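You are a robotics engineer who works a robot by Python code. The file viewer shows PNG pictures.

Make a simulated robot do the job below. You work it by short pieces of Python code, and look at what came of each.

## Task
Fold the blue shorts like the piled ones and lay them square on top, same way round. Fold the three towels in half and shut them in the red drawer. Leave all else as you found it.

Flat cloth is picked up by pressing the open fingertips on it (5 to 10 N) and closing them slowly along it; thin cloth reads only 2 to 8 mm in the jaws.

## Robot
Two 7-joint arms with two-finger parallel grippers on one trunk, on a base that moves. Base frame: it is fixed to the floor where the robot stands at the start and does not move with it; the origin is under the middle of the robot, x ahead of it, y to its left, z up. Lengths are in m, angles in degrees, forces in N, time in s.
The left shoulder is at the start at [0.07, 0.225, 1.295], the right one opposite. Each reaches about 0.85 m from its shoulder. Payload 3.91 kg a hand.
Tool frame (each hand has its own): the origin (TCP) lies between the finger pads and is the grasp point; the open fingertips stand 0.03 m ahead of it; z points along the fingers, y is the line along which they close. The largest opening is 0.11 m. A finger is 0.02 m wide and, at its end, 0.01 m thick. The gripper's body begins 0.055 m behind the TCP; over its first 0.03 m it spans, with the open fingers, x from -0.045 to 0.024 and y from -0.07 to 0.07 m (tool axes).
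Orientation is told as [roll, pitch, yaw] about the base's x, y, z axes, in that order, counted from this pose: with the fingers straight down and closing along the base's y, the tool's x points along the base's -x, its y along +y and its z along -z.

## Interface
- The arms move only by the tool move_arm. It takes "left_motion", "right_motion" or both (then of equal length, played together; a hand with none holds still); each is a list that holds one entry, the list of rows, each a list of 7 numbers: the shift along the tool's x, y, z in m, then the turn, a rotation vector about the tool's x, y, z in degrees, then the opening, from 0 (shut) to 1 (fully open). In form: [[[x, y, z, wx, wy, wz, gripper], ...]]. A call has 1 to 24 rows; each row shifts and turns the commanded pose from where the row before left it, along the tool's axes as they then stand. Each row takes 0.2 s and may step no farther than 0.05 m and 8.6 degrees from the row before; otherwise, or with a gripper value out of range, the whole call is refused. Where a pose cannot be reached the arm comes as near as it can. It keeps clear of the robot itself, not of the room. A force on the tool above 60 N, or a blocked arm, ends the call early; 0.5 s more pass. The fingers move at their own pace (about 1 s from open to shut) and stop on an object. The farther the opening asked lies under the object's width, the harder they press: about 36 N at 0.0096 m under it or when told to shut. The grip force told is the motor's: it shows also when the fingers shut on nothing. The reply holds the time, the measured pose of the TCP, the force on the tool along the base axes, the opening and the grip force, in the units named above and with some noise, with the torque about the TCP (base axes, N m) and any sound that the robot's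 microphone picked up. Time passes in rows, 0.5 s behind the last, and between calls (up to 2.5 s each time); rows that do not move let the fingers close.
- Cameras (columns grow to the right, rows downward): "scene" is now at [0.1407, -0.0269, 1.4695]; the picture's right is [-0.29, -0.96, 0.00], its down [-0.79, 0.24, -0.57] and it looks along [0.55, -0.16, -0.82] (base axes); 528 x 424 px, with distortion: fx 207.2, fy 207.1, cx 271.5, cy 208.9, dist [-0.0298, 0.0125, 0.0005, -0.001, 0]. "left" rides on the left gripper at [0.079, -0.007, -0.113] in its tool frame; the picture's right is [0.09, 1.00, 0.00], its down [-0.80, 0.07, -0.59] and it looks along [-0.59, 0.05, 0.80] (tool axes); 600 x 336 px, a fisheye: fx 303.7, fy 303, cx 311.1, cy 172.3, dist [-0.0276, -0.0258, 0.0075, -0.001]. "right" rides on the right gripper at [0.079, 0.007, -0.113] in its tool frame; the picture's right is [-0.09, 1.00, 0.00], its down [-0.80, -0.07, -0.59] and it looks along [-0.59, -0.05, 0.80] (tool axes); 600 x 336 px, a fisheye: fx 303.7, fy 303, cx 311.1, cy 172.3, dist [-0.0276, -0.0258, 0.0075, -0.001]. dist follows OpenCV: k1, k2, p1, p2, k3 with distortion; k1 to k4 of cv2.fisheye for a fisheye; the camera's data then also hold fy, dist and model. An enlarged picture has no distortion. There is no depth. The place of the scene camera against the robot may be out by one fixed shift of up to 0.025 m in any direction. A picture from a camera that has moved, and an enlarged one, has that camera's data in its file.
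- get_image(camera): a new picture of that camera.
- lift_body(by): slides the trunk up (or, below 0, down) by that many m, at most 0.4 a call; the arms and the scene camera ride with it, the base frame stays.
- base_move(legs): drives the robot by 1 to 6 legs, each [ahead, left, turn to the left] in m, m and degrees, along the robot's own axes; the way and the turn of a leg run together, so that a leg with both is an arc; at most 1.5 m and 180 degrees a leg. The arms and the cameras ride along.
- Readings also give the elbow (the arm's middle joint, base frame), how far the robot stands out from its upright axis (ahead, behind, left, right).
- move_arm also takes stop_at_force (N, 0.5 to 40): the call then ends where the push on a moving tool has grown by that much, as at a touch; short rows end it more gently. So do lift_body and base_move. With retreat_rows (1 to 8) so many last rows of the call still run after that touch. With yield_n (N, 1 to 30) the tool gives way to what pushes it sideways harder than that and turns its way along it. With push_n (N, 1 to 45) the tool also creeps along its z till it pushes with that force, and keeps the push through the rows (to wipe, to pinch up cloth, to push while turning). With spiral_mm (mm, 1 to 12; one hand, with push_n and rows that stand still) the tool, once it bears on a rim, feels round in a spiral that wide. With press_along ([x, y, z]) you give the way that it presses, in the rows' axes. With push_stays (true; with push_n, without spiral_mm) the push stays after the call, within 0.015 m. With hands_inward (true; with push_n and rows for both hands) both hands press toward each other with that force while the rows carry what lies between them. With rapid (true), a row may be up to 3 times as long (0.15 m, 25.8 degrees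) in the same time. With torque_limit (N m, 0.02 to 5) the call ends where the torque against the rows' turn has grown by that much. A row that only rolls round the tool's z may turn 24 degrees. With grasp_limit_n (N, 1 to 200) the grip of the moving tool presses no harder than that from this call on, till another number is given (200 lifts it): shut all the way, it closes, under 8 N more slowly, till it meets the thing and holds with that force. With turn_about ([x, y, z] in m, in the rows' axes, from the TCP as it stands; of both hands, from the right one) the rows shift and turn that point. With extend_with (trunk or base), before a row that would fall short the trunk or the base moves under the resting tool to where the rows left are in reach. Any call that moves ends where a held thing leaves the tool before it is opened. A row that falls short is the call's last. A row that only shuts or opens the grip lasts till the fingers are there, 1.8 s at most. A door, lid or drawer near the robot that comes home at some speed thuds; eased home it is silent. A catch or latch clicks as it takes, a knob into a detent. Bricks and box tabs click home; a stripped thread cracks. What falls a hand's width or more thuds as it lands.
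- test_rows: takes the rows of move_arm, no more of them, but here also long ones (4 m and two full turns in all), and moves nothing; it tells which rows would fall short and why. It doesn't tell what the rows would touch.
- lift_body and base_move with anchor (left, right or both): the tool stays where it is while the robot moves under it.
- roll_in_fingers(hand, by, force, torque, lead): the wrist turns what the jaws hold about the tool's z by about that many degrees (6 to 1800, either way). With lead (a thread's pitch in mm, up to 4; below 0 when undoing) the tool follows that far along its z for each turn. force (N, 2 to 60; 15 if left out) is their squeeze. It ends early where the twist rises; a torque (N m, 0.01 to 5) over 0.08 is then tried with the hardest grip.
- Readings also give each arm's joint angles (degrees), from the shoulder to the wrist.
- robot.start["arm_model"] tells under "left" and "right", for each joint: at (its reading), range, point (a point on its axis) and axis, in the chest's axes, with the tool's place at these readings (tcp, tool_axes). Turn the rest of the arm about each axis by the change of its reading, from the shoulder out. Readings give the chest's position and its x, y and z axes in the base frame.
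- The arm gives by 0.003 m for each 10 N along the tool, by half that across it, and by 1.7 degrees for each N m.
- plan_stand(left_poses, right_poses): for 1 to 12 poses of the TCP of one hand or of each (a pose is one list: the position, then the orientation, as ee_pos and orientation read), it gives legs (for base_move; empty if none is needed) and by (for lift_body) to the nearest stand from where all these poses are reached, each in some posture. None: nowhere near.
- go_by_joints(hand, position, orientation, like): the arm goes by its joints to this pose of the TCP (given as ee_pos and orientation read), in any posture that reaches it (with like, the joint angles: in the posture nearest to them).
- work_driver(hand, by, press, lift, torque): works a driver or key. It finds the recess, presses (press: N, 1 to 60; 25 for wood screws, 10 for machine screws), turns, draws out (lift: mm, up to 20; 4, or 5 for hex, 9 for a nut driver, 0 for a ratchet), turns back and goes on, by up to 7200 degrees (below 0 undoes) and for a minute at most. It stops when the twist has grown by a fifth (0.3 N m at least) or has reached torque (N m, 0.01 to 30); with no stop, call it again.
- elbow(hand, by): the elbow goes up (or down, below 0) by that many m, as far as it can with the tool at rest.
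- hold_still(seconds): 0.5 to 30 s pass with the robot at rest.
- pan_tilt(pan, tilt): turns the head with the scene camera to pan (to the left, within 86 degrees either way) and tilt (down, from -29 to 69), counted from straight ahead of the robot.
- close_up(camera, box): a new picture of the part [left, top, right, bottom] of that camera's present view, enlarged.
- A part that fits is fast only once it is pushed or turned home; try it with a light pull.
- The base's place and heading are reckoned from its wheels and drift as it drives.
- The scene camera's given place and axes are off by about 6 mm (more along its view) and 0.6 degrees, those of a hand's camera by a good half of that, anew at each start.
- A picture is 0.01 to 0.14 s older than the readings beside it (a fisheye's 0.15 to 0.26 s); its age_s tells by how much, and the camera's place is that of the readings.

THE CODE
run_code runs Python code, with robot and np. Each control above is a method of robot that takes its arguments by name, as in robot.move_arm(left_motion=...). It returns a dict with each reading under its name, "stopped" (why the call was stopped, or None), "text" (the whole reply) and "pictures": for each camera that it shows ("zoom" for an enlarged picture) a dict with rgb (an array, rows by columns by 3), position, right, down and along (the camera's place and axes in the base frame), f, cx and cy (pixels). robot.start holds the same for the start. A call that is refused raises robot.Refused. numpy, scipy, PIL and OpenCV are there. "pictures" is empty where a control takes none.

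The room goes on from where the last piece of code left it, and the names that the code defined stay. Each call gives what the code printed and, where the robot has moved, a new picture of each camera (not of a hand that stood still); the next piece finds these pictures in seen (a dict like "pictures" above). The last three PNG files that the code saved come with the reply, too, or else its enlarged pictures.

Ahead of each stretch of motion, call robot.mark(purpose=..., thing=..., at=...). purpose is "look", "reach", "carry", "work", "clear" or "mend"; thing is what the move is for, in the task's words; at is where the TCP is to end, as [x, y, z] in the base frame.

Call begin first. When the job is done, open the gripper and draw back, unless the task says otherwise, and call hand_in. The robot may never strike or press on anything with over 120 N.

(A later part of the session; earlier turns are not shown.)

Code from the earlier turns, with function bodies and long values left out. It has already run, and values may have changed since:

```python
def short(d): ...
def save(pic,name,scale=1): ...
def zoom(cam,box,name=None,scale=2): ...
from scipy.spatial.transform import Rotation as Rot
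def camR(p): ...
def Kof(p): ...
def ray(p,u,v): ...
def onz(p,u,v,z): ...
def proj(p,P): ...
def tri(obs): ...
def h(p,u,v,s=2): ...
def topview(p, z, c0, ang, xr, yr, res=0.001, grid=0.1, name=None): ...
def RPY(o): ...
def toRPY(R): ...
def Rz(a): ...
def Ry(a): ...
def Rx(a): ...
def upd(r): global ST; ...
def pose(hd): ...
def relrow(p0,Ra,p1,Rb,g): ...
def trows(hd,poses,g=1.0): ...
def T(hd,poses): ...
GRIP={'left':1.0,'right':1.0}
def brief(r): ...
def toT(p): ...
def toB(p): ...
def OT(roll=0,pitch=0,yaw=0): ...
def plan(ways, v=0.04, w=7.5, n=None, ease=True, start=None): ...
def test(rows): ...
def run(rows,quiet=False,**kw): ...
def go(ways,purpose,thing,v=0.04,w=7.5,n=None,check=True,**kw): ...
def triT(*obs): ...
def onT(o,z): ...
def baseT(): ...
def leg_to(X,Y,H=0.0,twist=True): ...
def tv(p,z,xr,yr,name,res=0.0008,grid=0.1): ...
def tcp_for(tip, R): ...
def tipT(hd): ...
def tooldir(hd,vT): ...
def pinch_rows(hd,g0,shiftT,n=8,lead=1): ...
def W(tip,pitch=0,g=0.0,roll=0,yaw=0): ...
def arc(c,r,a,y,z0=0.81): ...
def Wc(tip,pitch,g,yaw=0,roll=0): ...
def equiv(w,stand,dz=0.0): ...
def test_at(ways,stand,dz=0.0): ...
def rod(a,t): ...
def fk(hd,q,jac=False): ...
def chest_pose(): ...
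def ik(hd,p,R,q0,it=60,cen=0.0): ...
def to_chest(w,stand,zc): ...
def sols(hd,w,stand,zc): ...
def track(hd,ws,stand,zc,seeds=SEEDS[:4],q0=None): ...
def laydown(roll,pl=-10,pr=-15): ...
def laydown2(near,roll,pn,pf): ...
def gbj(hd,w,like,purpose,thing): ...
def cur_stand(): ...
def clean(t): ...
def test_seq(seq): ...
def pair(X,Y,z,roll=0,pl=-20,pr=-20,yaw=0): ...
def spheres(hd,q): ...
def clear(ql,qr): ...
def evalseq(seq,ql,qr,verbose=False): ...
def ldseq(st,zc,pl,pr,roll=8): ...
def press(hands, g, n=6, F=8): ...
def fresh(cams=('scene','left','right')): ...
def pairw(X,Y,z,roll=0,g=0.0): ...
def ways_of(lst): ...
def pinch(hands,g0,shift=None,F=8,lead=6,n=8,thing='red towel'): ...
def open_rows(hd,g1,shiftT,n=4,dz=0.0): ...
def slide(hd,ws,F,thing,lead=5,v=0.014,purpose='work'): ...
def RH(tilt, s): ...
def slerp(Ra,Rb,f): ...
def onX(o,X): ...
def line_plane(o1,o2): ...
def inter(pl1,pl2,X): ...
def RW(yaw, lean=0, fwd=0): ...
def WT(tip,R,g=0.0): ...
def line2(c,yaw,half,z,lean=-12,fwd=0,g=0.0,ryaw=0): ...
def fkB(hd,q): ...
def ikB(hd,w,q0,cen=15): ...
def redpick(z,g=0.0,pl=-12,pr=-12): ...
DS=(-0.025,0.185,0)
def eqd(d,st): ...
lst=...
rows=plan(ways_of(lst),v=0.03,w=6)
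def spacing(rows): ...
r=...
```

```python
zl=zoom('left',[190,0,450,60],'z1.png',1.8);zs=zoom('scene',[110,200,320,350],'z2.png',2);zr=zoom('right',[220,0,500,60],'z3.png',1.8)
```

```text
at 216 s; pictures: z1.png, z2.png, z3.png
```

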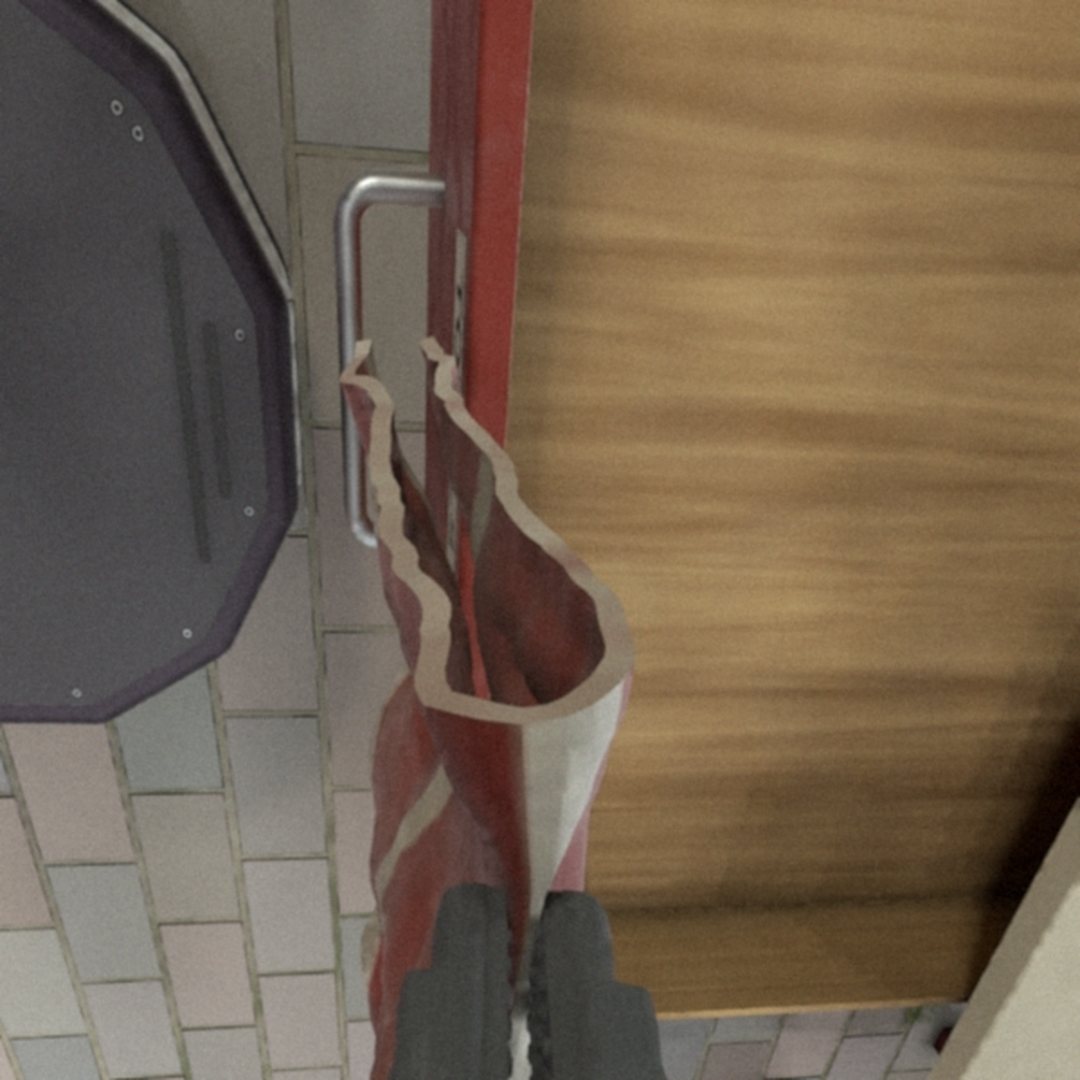

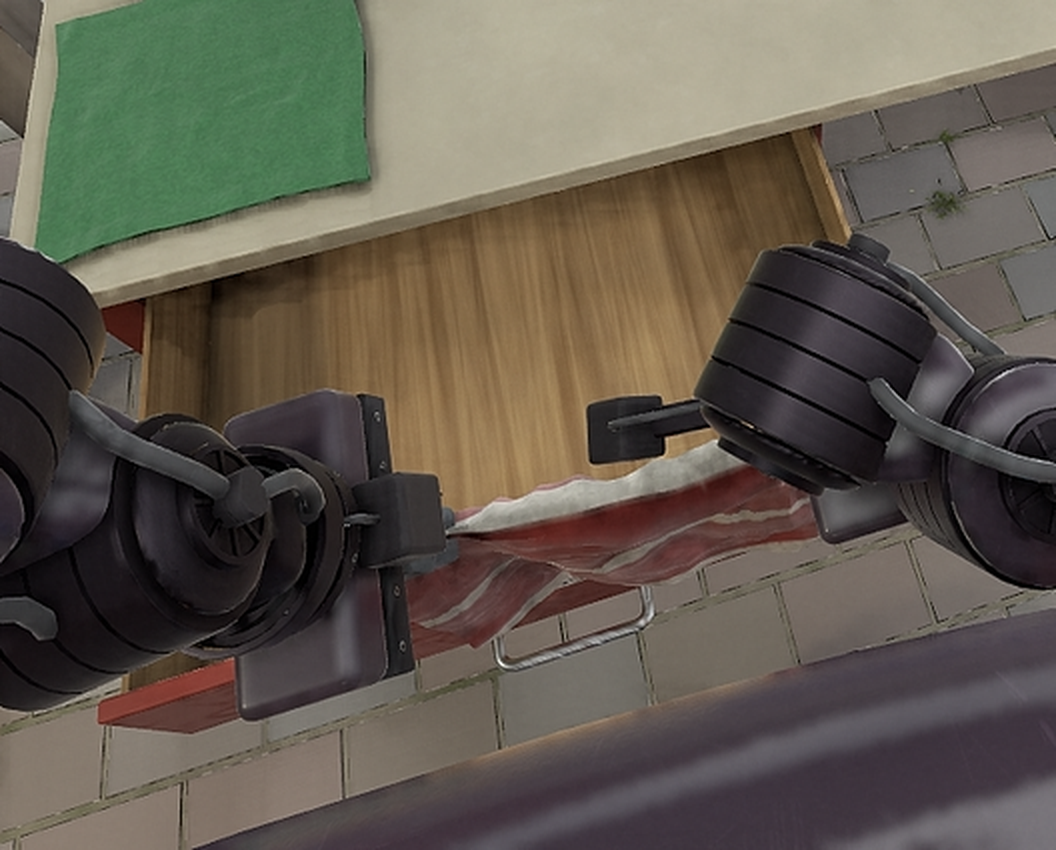

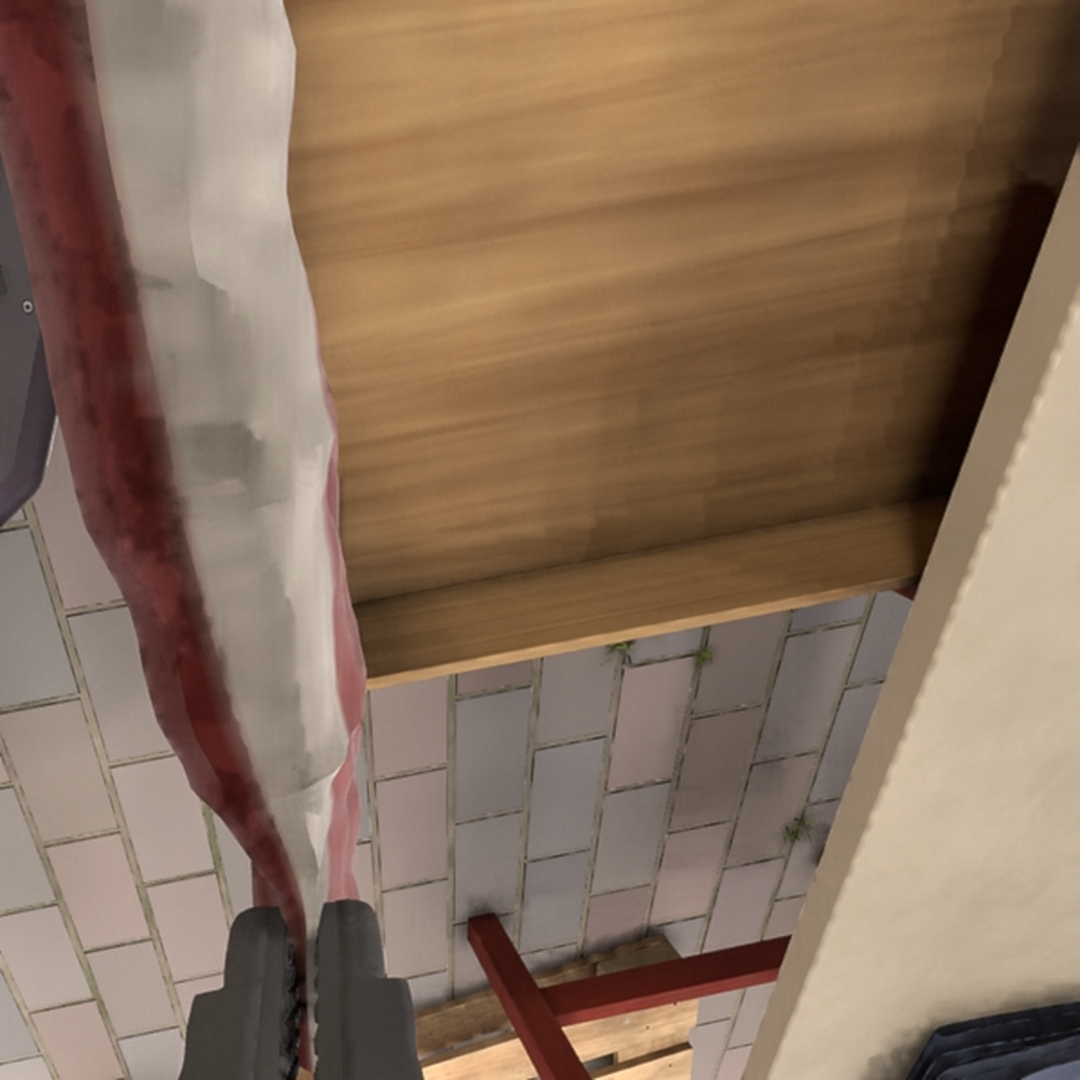

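```python
print('front inner top',onT(h(zl,533,5,1.8),0.748),onT(h(zl,508,430,1.8),0.748),'outer',onT(h(zl,478,5,1.8),0.748))
print('handle L',triT(h(zl,352,198,1.8),h(zs,505,662)))
print('right wall top',onT(h(zl,670,1014,1.8),0.74),onT(h(zl,960,1003,1.8),0.74),onT(h(zr,375,682,1.8),0.74),onT(h(zr,905,582,1.8),0.74))
print('right floor edge',onT(h(zl,620,908,1.8),0.637),onT(h(zr,360,605,1.8),0.637))
print('table edge',onT(h(zl,1075,850,1.8),0.801),onT(h(zr,1078,235,1.8),0.801),onT(h(zr,770,1075,1.8),0.801),onT(h(zs,400,216),0.801))
for z in (0.82,0.84): print('towel ends',onT(h(zl,364,343,1.8),z),onT(h(zl,428,342,1.8),z))
```

```text
front inner top [0.3071 0.4187 0.748 ] [0.311  0.3108 0.748 ] outer [0.2907 0.4171 0.748 ]
handle L (array([0.2601, 0.3672, 0.7225]), array([0.0055, 0.0055]))
right wall top [0.4473 0.0057 0.74  ] [0.647  0.0063 0.74  ] [ 0.345  -0.0059  0.74  ] [0.6378 0.     0.74  ]
right floor edge [0.4396 0.0114 0.637 ] [ 0.3614 -0.0034  0.637 ]
table edge [0.6055 0.1616 0.801 ] [0.6018 0.1412 0.801 ] [ 0.6254 -0.3223  0.801 ] [0.6292 0.3949 0.801 ]
towel ends [0.2523 0.3461 0.82  ] [0.271  0.3476 0.82  ]
towel ends [0.251  0.3496 0.84  ] [0.2686 0.351  0.84  ]
at 216 s; pictures: none, as the robot has not moved
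```

```python
robot.mark(purpose='carry',thing='red towel',at=[float(x) for x in toB([0.55,0.075,0.683])])
r=upd(robot.lift_body(by=-0.112));print(tipT('left'),tipT('right'))
lst=[line2((x,y),-90,0.1115,z,-9,f) for x,y,z,f in((0.355,0.19,0.905,10),(0.435,0.185,0.79,10),(0.49,0.185,0.695,14),(0.53,0.185,0.665,18),(0.556,0.185,0.656,20))]
r=go(ways_of(lst),'carry','red towel',v=0.024,w=5)
print(tipT('left'),tipT('right'))
zl=zoom('left',[60,0,420,140],'z1.png',1.8);zs=zoom('scene',[110,200,320,350],'z2.png',2)
```

```text
[0.2567 0.313  0.9463] [0.2575 0.0903 0.9442]
{'clock': 222.6, 'stopped': None, 'robot x, y, heading': [0.0475, 0.1925, -22.8], 'chest position': [0.0538, 0.1863, 1.3268]}
left T [0.547  0.3005 0.6834] rpyT [ 20.   -8.3 -93.1] F [-1.5, 1.0, 2.3] w 0.0038 35.9 q [51.9, 5.0, -114.2, 28.3, -22.5, -1.0, 31.1] elb [0.2732 0.4262 1.135 ]
right T [0.5461 0.0783 0.683 ] rpyT [ 20.3  -8.5 -93.3] F [-1.2, -2.1, 4.3] w 0.0041 36.1 q [31.3, -6.1, -33.3, 24.2, 8.8, -41.5, 118.4] elb [0.2114 0.0107 1.0819]
>> left joints allow a turn about the tool's z of: [230.0, -260.0]
>> right joints allow a turn about the tool's z of: [40.0, -350.0]
[0.5573 0.3019 0.6546] [0.5566 0.0794 0.6543]
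at 223 s; pictures: scene, right, left, z1.png, z2.png
```

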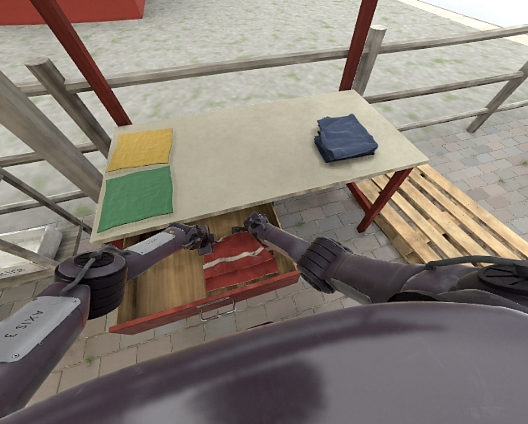

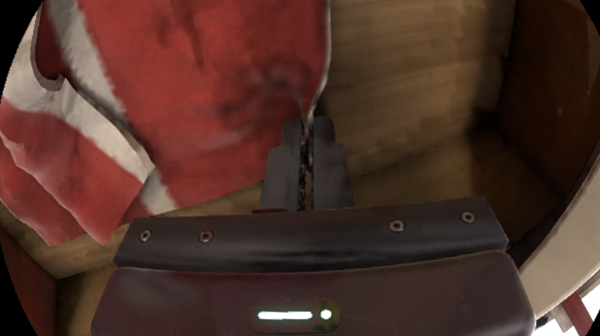

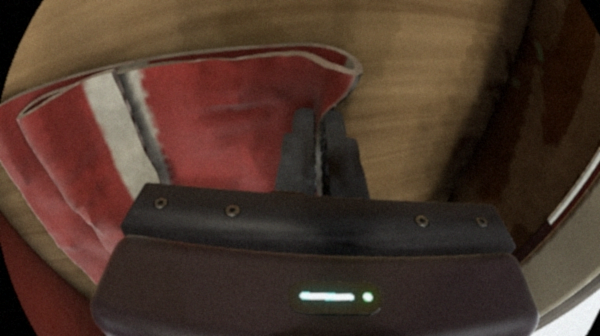

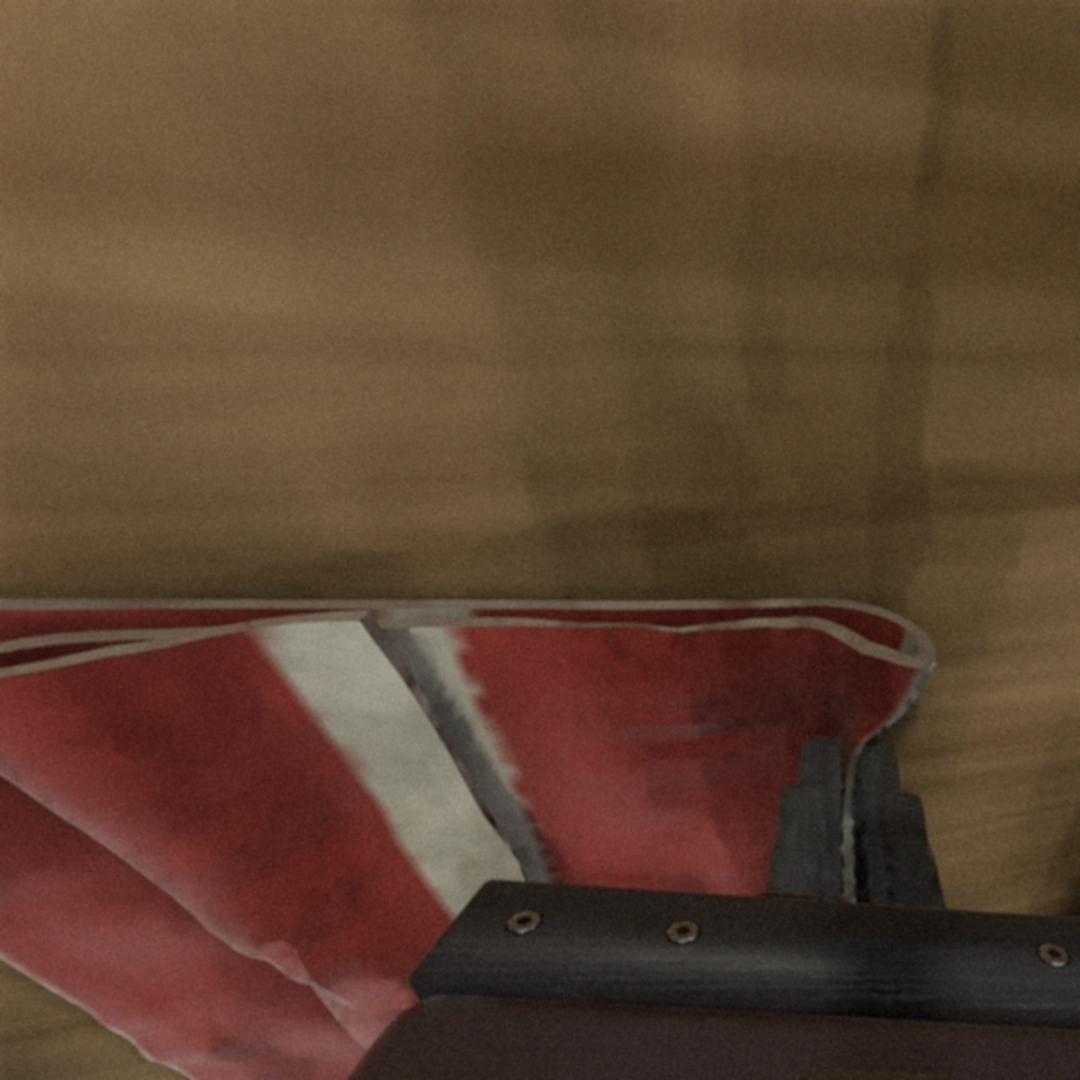

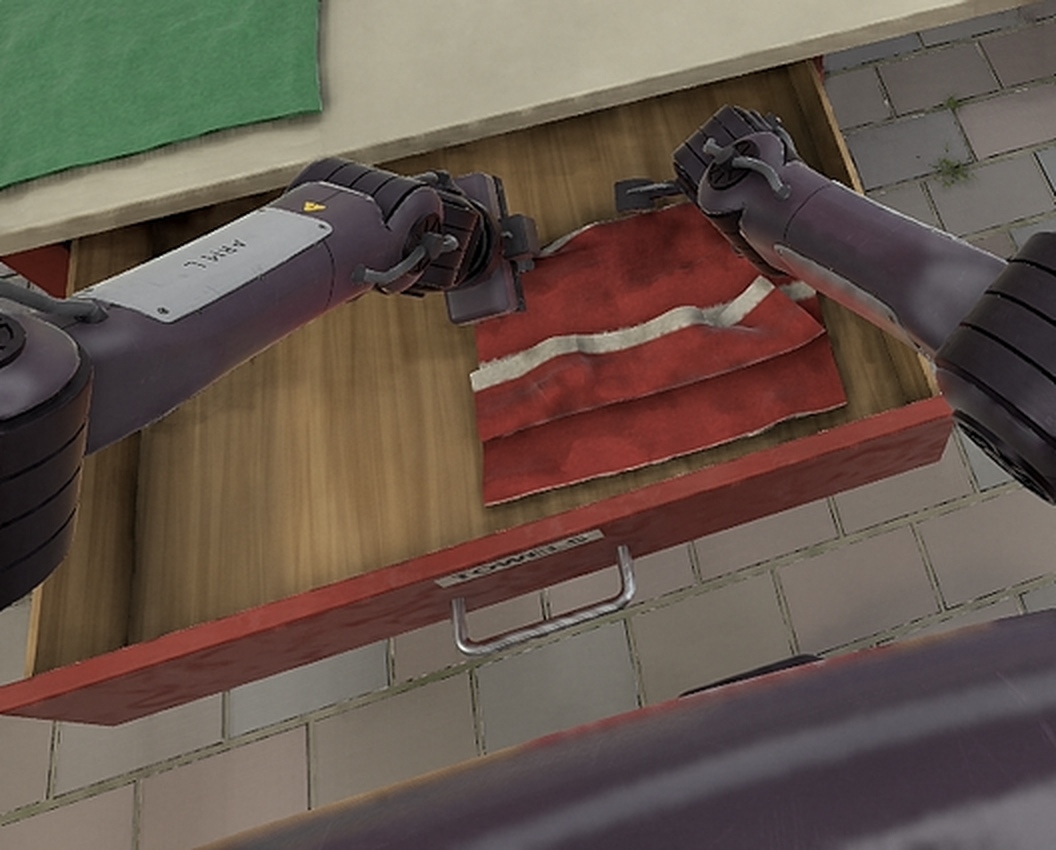

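```python
zl2=zoom('left',[0,30,200,200],'z1.png',1.6);zr=zoom('right',[0,20,220,260],'z3.png',1.6)
print('flap corner L',triT(h(zl,366,614,1.8),h(zs,471,372)))
for z in (0.64,0.648): print(z,[onT(h(zs,*uv),z) for uv in((486,505),(845,405),(482,441),(825,330),(471,372),(763,277),(620,329))])
```

```text
flap corner L (array([0.4733, 0.3541, 0.6735]), array([0.0022, 0.0022]))
0.64 [array([0.3759, 0.3598, 0.64  ]), array([0.3707, 0.0609, 0.64  ]), array([0.4277, 0.3574, 0.64  ]), array([0.4389, 0.0577, 0.64  ]), array([0.4893, 0.36  , 0.64  ]), array([0.5032, 0.0969, 0.64  ]), array([0.4912, 0.2303, 0.64  ])]
0.648 [array([0.3735, 0.3581, 0.648 ]), array([0.3683, 0.0619, 0.648 ]), array([0.4248, 0.3556, 0.648 ]), array([0.4359, 0.0587, 0.648 ]), array([0.4859, 0.3582, 0.648 ]), array([0.4996, 0.0975, 0.648 ]), array([0.4877, 0.2297, 0.648 ])]
at 223 s; pictures: z1.png, z3.png
```

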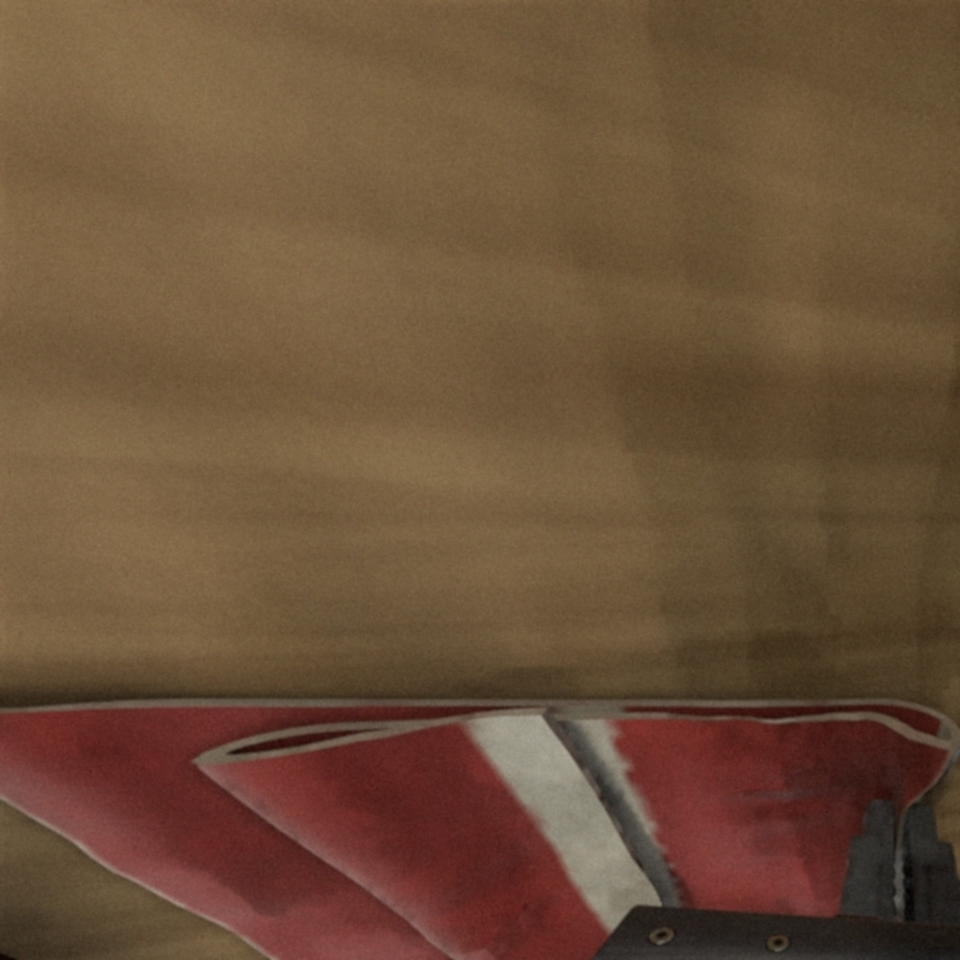

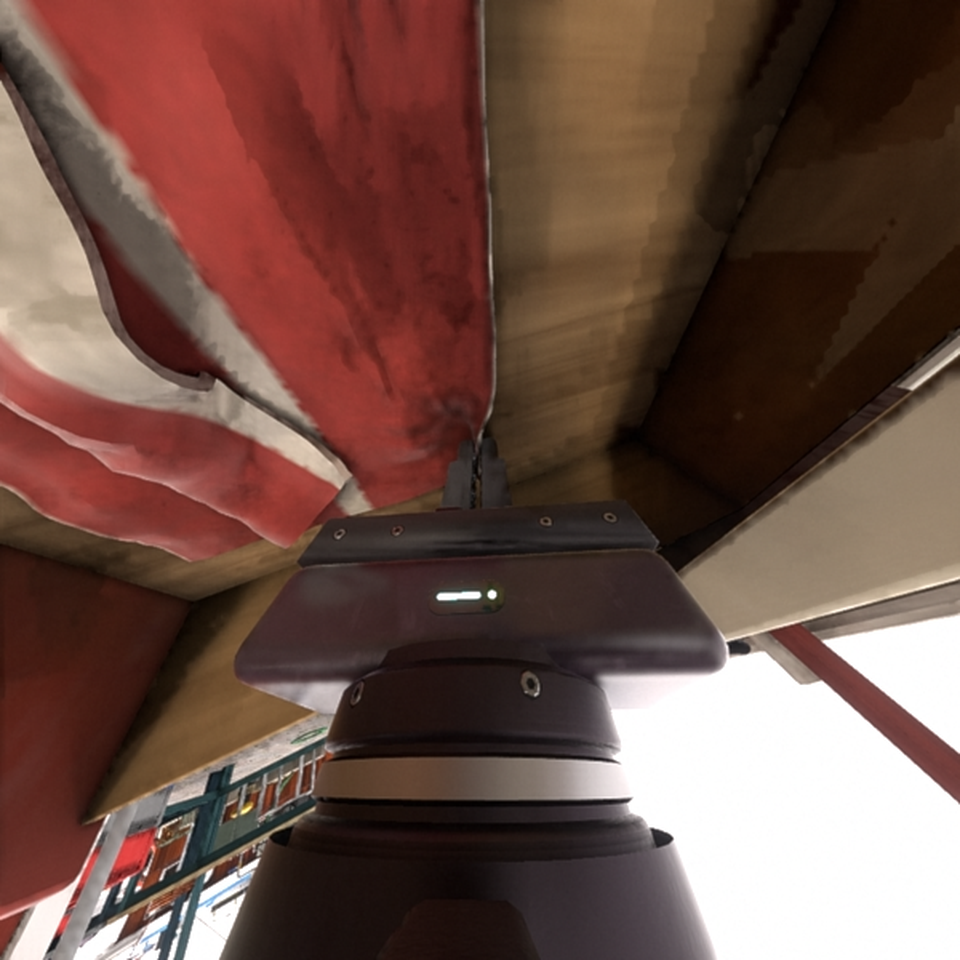

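```python
print('floor corner',onX(h(zr,190,600,1.6),0.31))
lst=[line2((0.563,0.19),-90,0.1115,0.66,-9,20,0.24),line2((0.555,0.19),-90,0.108,0.69,-7,18,0.24),line2((0.525,0.195),-90,0.1,0.68,-3,13,0.1),line2((0.508,0.198),-90,0.095,0.657,0,12,0.0)]
GRIP.update(left=0.24,right=0.24)
rows=plan(ways_of(lst),v=0.015,w=5);rows={k:[[0,0,0,0,0,0,0.24]]+v for k,v in rows.items()}
t=clean(test(rows));print(t,len(rows['left']))
if 'short' not in t:
    robot.mark(purpose='mend',thing='red towel',at=[float(x) for x in lst[-1]['right'][0]])
    r=run(rows)
    r,pa=press(['left','right'],0.0,7,7);print(tipT('left'),tipT('right'))
```

```text
floor corner [0.31   0.0025 0.6385]
every row is in reach 10
{'clock': 227.3, 'stopped': None, 'robot x, y, heading': [0.0476, 0.1925, -22.8], 'chest position': [0.0547, 0.1859, 1.3267]}
left T [0.5014 0.2939 0.6863] rpyT [ 12.4  -0.2 -90. ] F [1.6, 0.9, 0.3] w 0.0 26.7 q [53.9, 5.4, -112.4, 37.2, -36.4, -11.4, 36.2] elb [0.28  0.428 1.144]
right T [0.5016 0.1014 0.687 ] rpyT [ 11.8  -0.2 -90. ] F [1.0, -1.1, 0.0] w 0.0 27.2 q [20.3, -3.6, -22.8, 43.3, 0.6, -52.5, 112.7] elb [ 0.1641 -0.0059  1.053 ]
>> left joints allow a turn about the tool's z of: [230.0, -250.0]
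>> right joints allow a turn about the tool's z of: [20.0, -360.0]
{'clock': 229.1, 'stopped': None, 'robot x, y, heading': [0.0475, 0.1925, -22.8], 'chest position': [0.0529, 0.1865, 1.3268]}
left T [0.5021 0.2938 0.6785] rpyT [ 12.6  -0.2 -90. ] F [1.5, 0.7, 6.8] w 0.0 27.2 q [52.4, 3.0, -112.6, 32.1, -35.5, -9.6, 34.8] elb [0.2756 0.4153 1.138 ]
right T [0.5021 0.1014 0.6788] rpyT [ 11.9  -0.2 -90. ] F [-1.3, -1.4, 7.1] w 0.0 27.5 q [22.2, -4.5, -22.5, 38.8, 0.7, -50.0, 112.6] elb [ 0.1729 -0.0011  1.058 ]
>> left_mean force: [1.23, 0.13, 3.11]
>> right_mean force: [-0.36, -1.13, 3.77]
>> left joints allow a turn about the tool's z of: [230.0, -250.0]
>> right joints allow a turn about the tool's z of: [20.0, -360.0]
[0.5086 0.2937 0.6492] [0.5083 0.1013 0.6494]
at 229 s; pictures: scene, right, left
```

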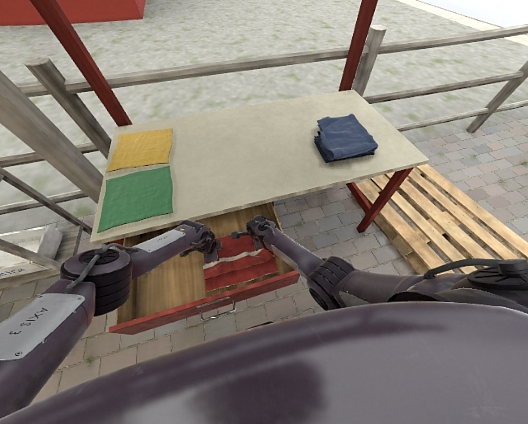

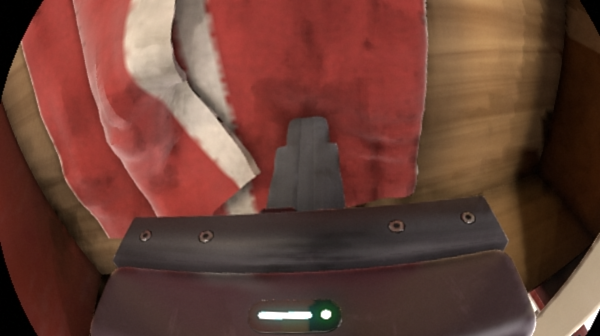

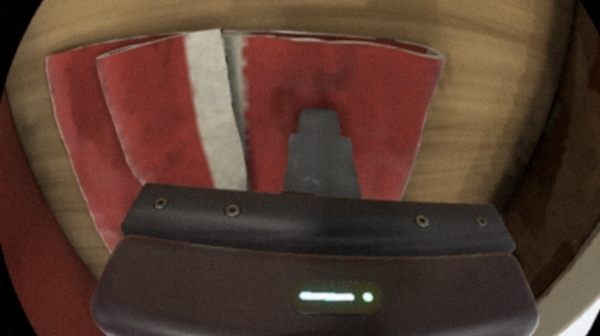

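```python
import inspect
print(tipT('left'),tipT('right'),cur_stand(),GRIP)
```

```text
[0.5086 0.2937 0.6492] [0.5083 0.1013 0.6494] (np.float64(-0.03080825069157605), np.float64(0.19586564703726125), 0.0) {'left': 0.0, 'right': 0.0}
at 229 s; pictures: none, as the robot has not moved
```

```python
P=fresh()
for c in P: save(P[c]['rgb'],c+'_now') if False else None
from PIL import Image
for c in P: Image.fromarray(P[c]['rgb'].astype(np.uint8)).resize((P[c]['rgb'].shape[1]*2,P[c]['rgb'].shape[0]*2)).save(c+'_now.png')
```

```text
at 229 s; pictures: scene_now.png, left_now.png, right_now.png
```

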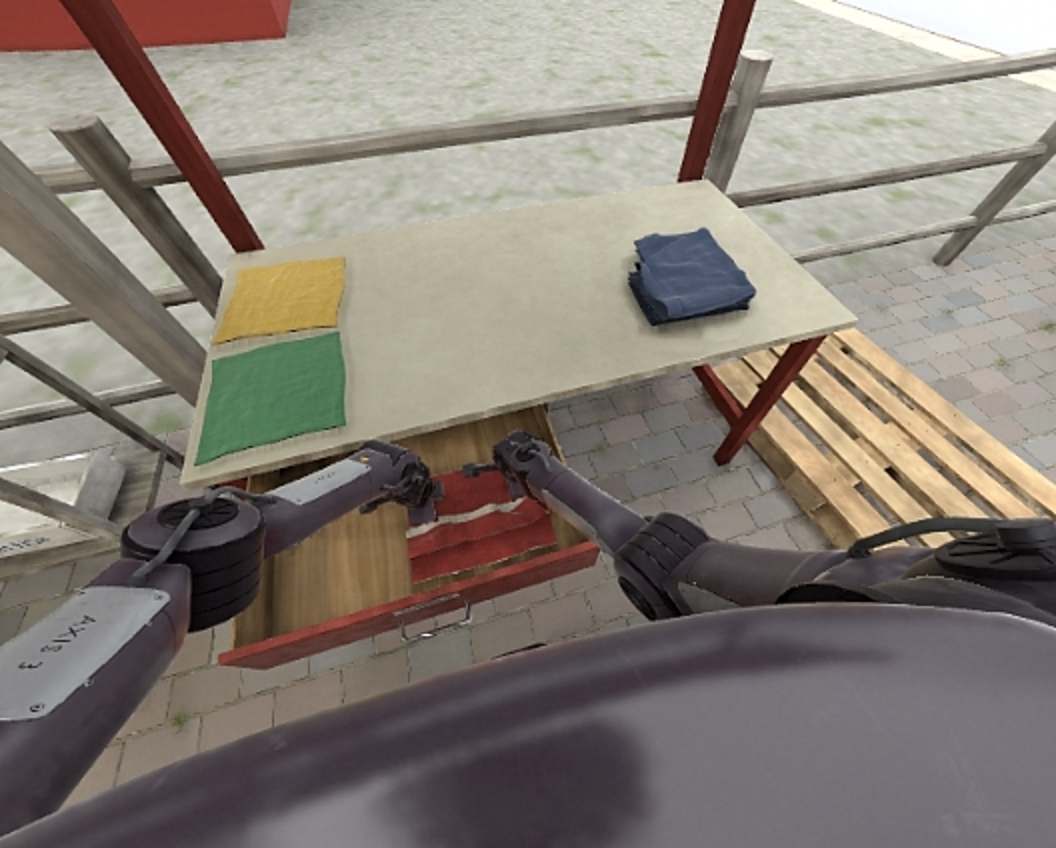

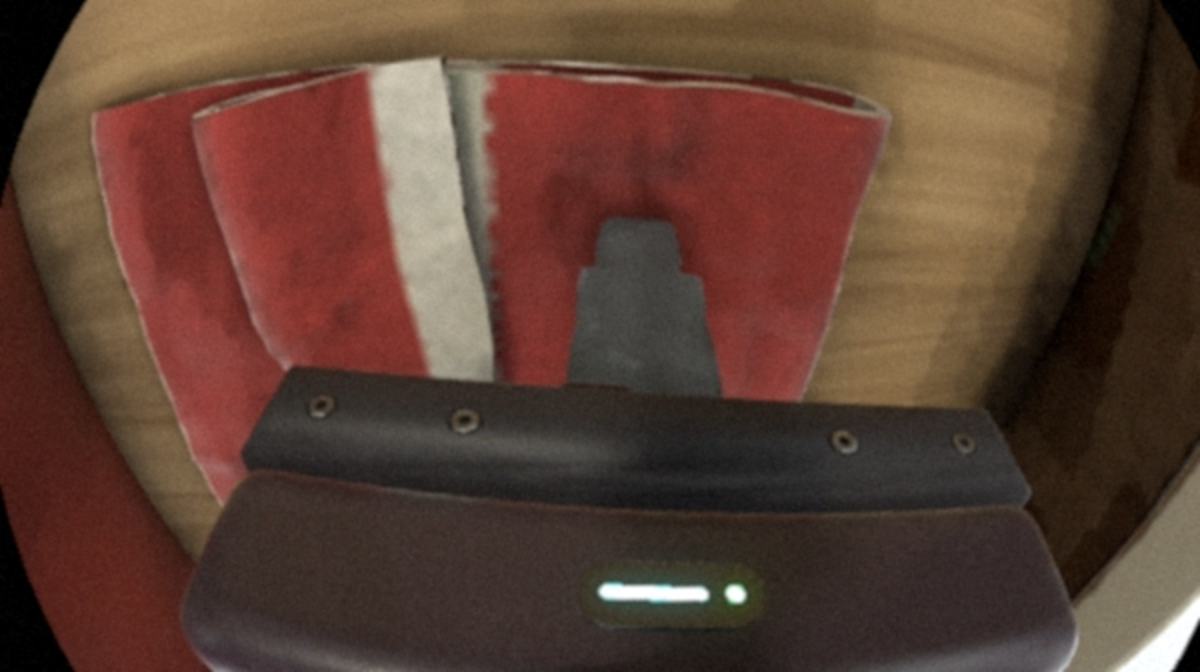

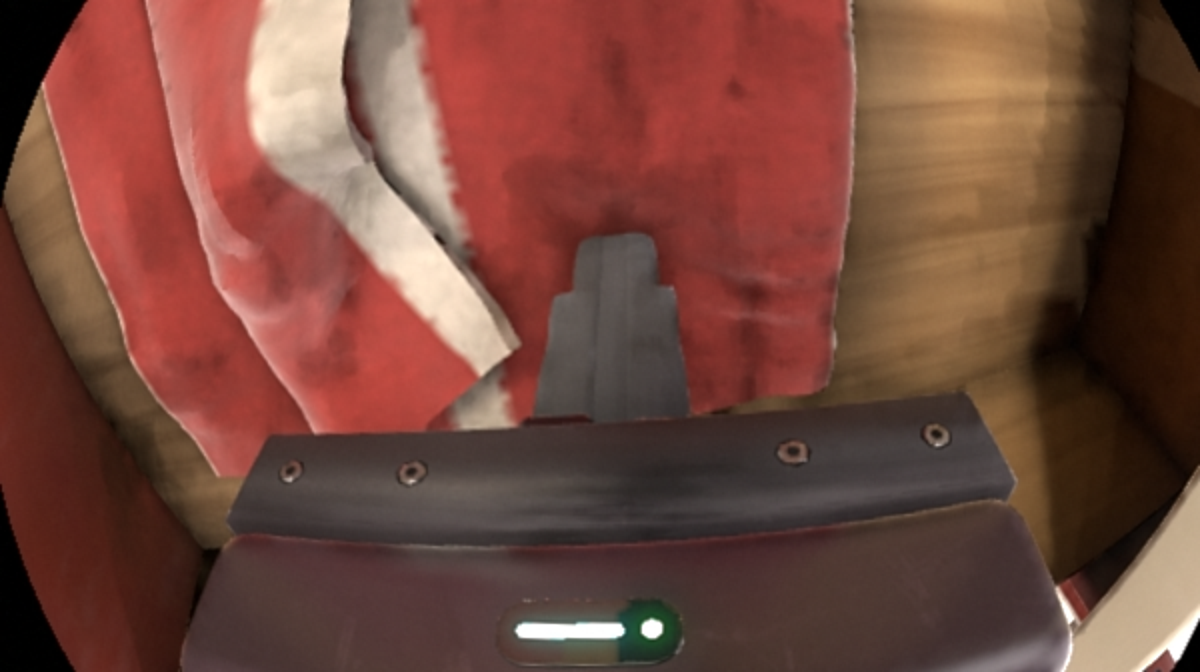

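```python
L=[line2((x,0.198),-90,0.096,z,0,f) for x,z,f in [(0.502,0.6525,12),(0.47,0.6515,8),(0.43,0.6508,-2),(0.40,0.652,-10),(0.378,0.6535,-15)]]
r=go(ways_of(L),'mend','red towel',v=0.013,w=4,stop_at_force=None) if False else go(ways_of(L),'mend','red towel',v=0.013,w=4)
print(tipT('left'),tipT('right'))
```

```text
{'clock': 231.9, 'stopped': None, 'robot x, y, heading': [0.0475, 0.1925, -22.8], 'chest position': [0.0541, 0.1862, 1.3267]}
left T [0.386  0.294  0.6807] rpyT [-15.    0.2 -89.9] F [-1.2, 0.9, 1.4] w 0.0 26.7 q [50.9, 0.5, -108.5, 29.0, -60.0, 3.1, 33.4] elb [0.2716 0.4016 1.133 ]
right T [0.3846 0.1018 0.6805] rpyT [-14.8   0.1 -89.8] F [4.2, -0.3, 1.7] w 0.0 27.1 q [13.2, -6.4, -13.7, 49.5, -4.2, -78.0, 109.1] elb [0.1299 0.0058 1.042 ]
>> left joints allow a turn about the tool's z of: [230.0, -250.0]
>> right joints allow a turn about the tool's z of: [20.0, -360.0]
[0.3783 0.2941 0.6517] [0.3769 0.1018 0.6515]
at 232 s; pictures: scene, right, left
```

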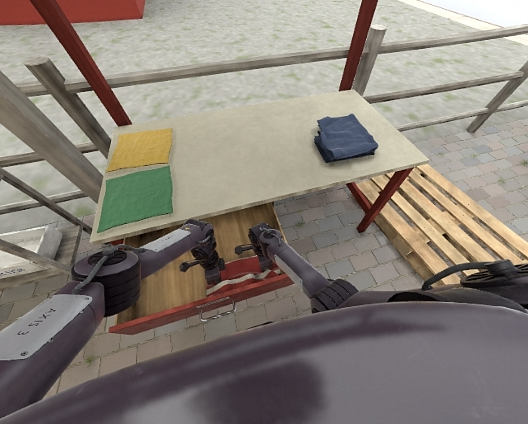

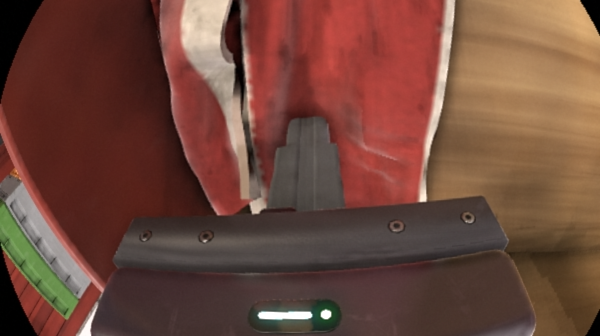

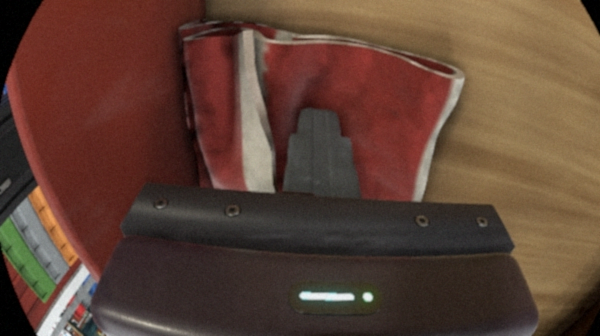

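```python
P=fresh()
save(P['left'],'l.png',2); save(P['right'],'r.png',2)
z=zoom('scene',[180,215,320,327],'z.png',2)
```

```text
at 232 s; pictures: l.png, r.png, z.png
```

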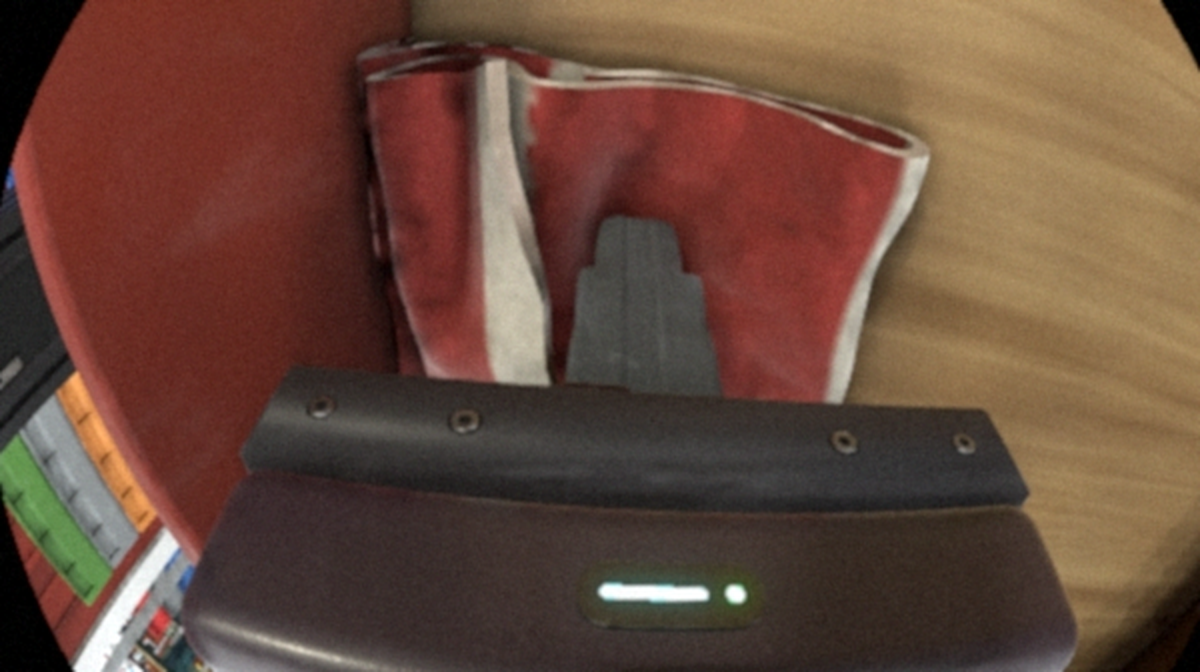

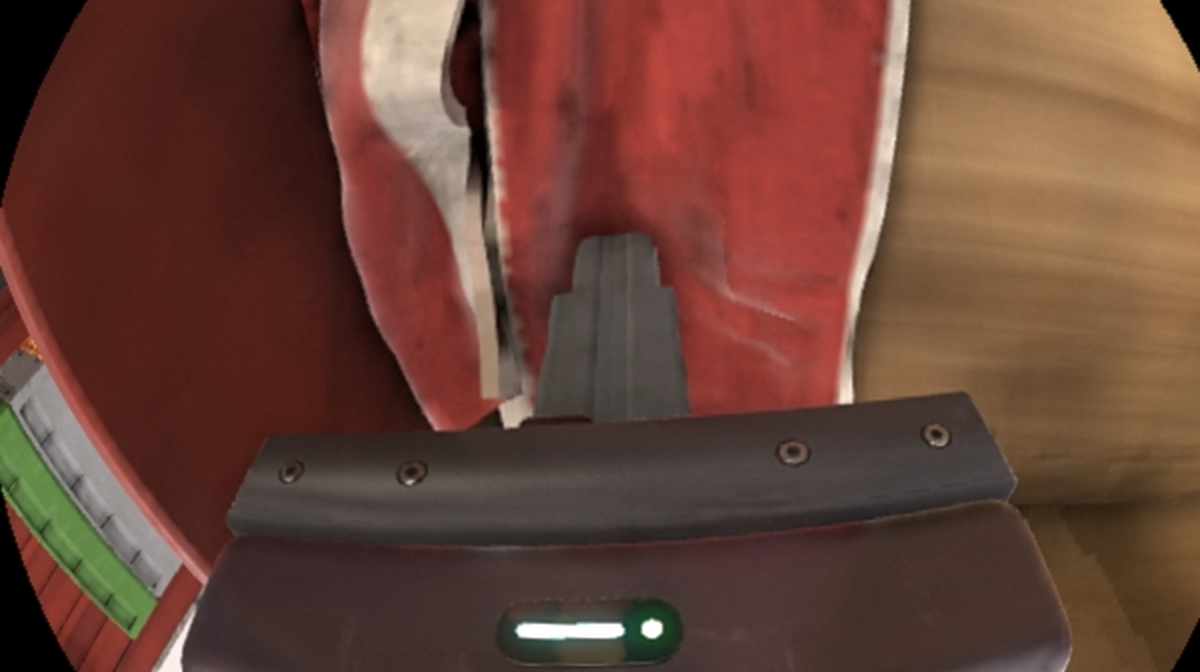

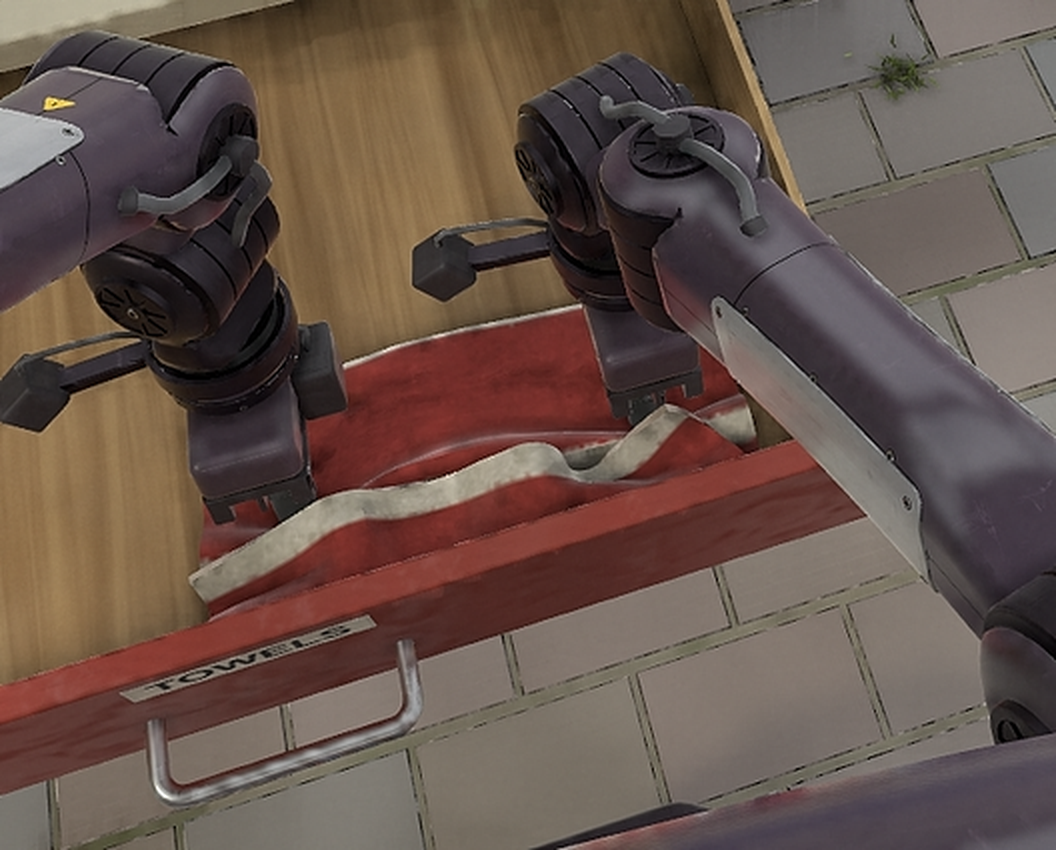

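```python
L=[line2((x,0.198),-90,0.096,z,0,f) for x,z,f in [(0.385,0.6502,-14),(0.41,0.6492,-7),(0.44,0.6482,0),(0.48,0.6494,8),(0.525,0.6505,14)]]
r=go(ways_of(L),'mend','red towel',v=0.014,w=4)
print(tipT('left'),tipT('right'))
P=fresh()
save(P['left'],'l.png',2); save(P['right'],'r.png',2)
z=zoom('scene',[180,205,320,317],'z.png',2)
```

```text
{'clock': 234.9, 'stopped': None, 'robot x, y, heading': [0.0476, 0.1925, -22.8], 'chest position': [0.0536, 0.1862, 1.3268]}
left T [0.5179 0.2941 0.6795] rpyT [ 13.3  -0.2 -90.1] F [-0.8, 0.0, 1.9] w 0.0 26.4 q [51.0, -0.1, -109.0, 24.4, -35.5, -8.4, 29.4] elb [0.2718 0.3985 1.1329]
right T [0.5185 0.1011 0.6793] rpyT [ 13.8   0.2 -90.1] F [-1.2, 0.1, 4.4] w 0.0 27.6 q [24.9, -5.5, -21.5, 34.4, 1.3, -46.5, 111.4] elb [0.1858 0.0044 1.065 ]
>> left joints allow a turn about the tool's z of: [230.0, -250.0]
>> right joints allow a turn about the tool's z of: [20.0, -360.0]
[0.5248 0.294  0.6503] [0.5257 0.1012 0.6502]
at 235 s; pictures: scene, right, left, l.png, r.png, z.png
```

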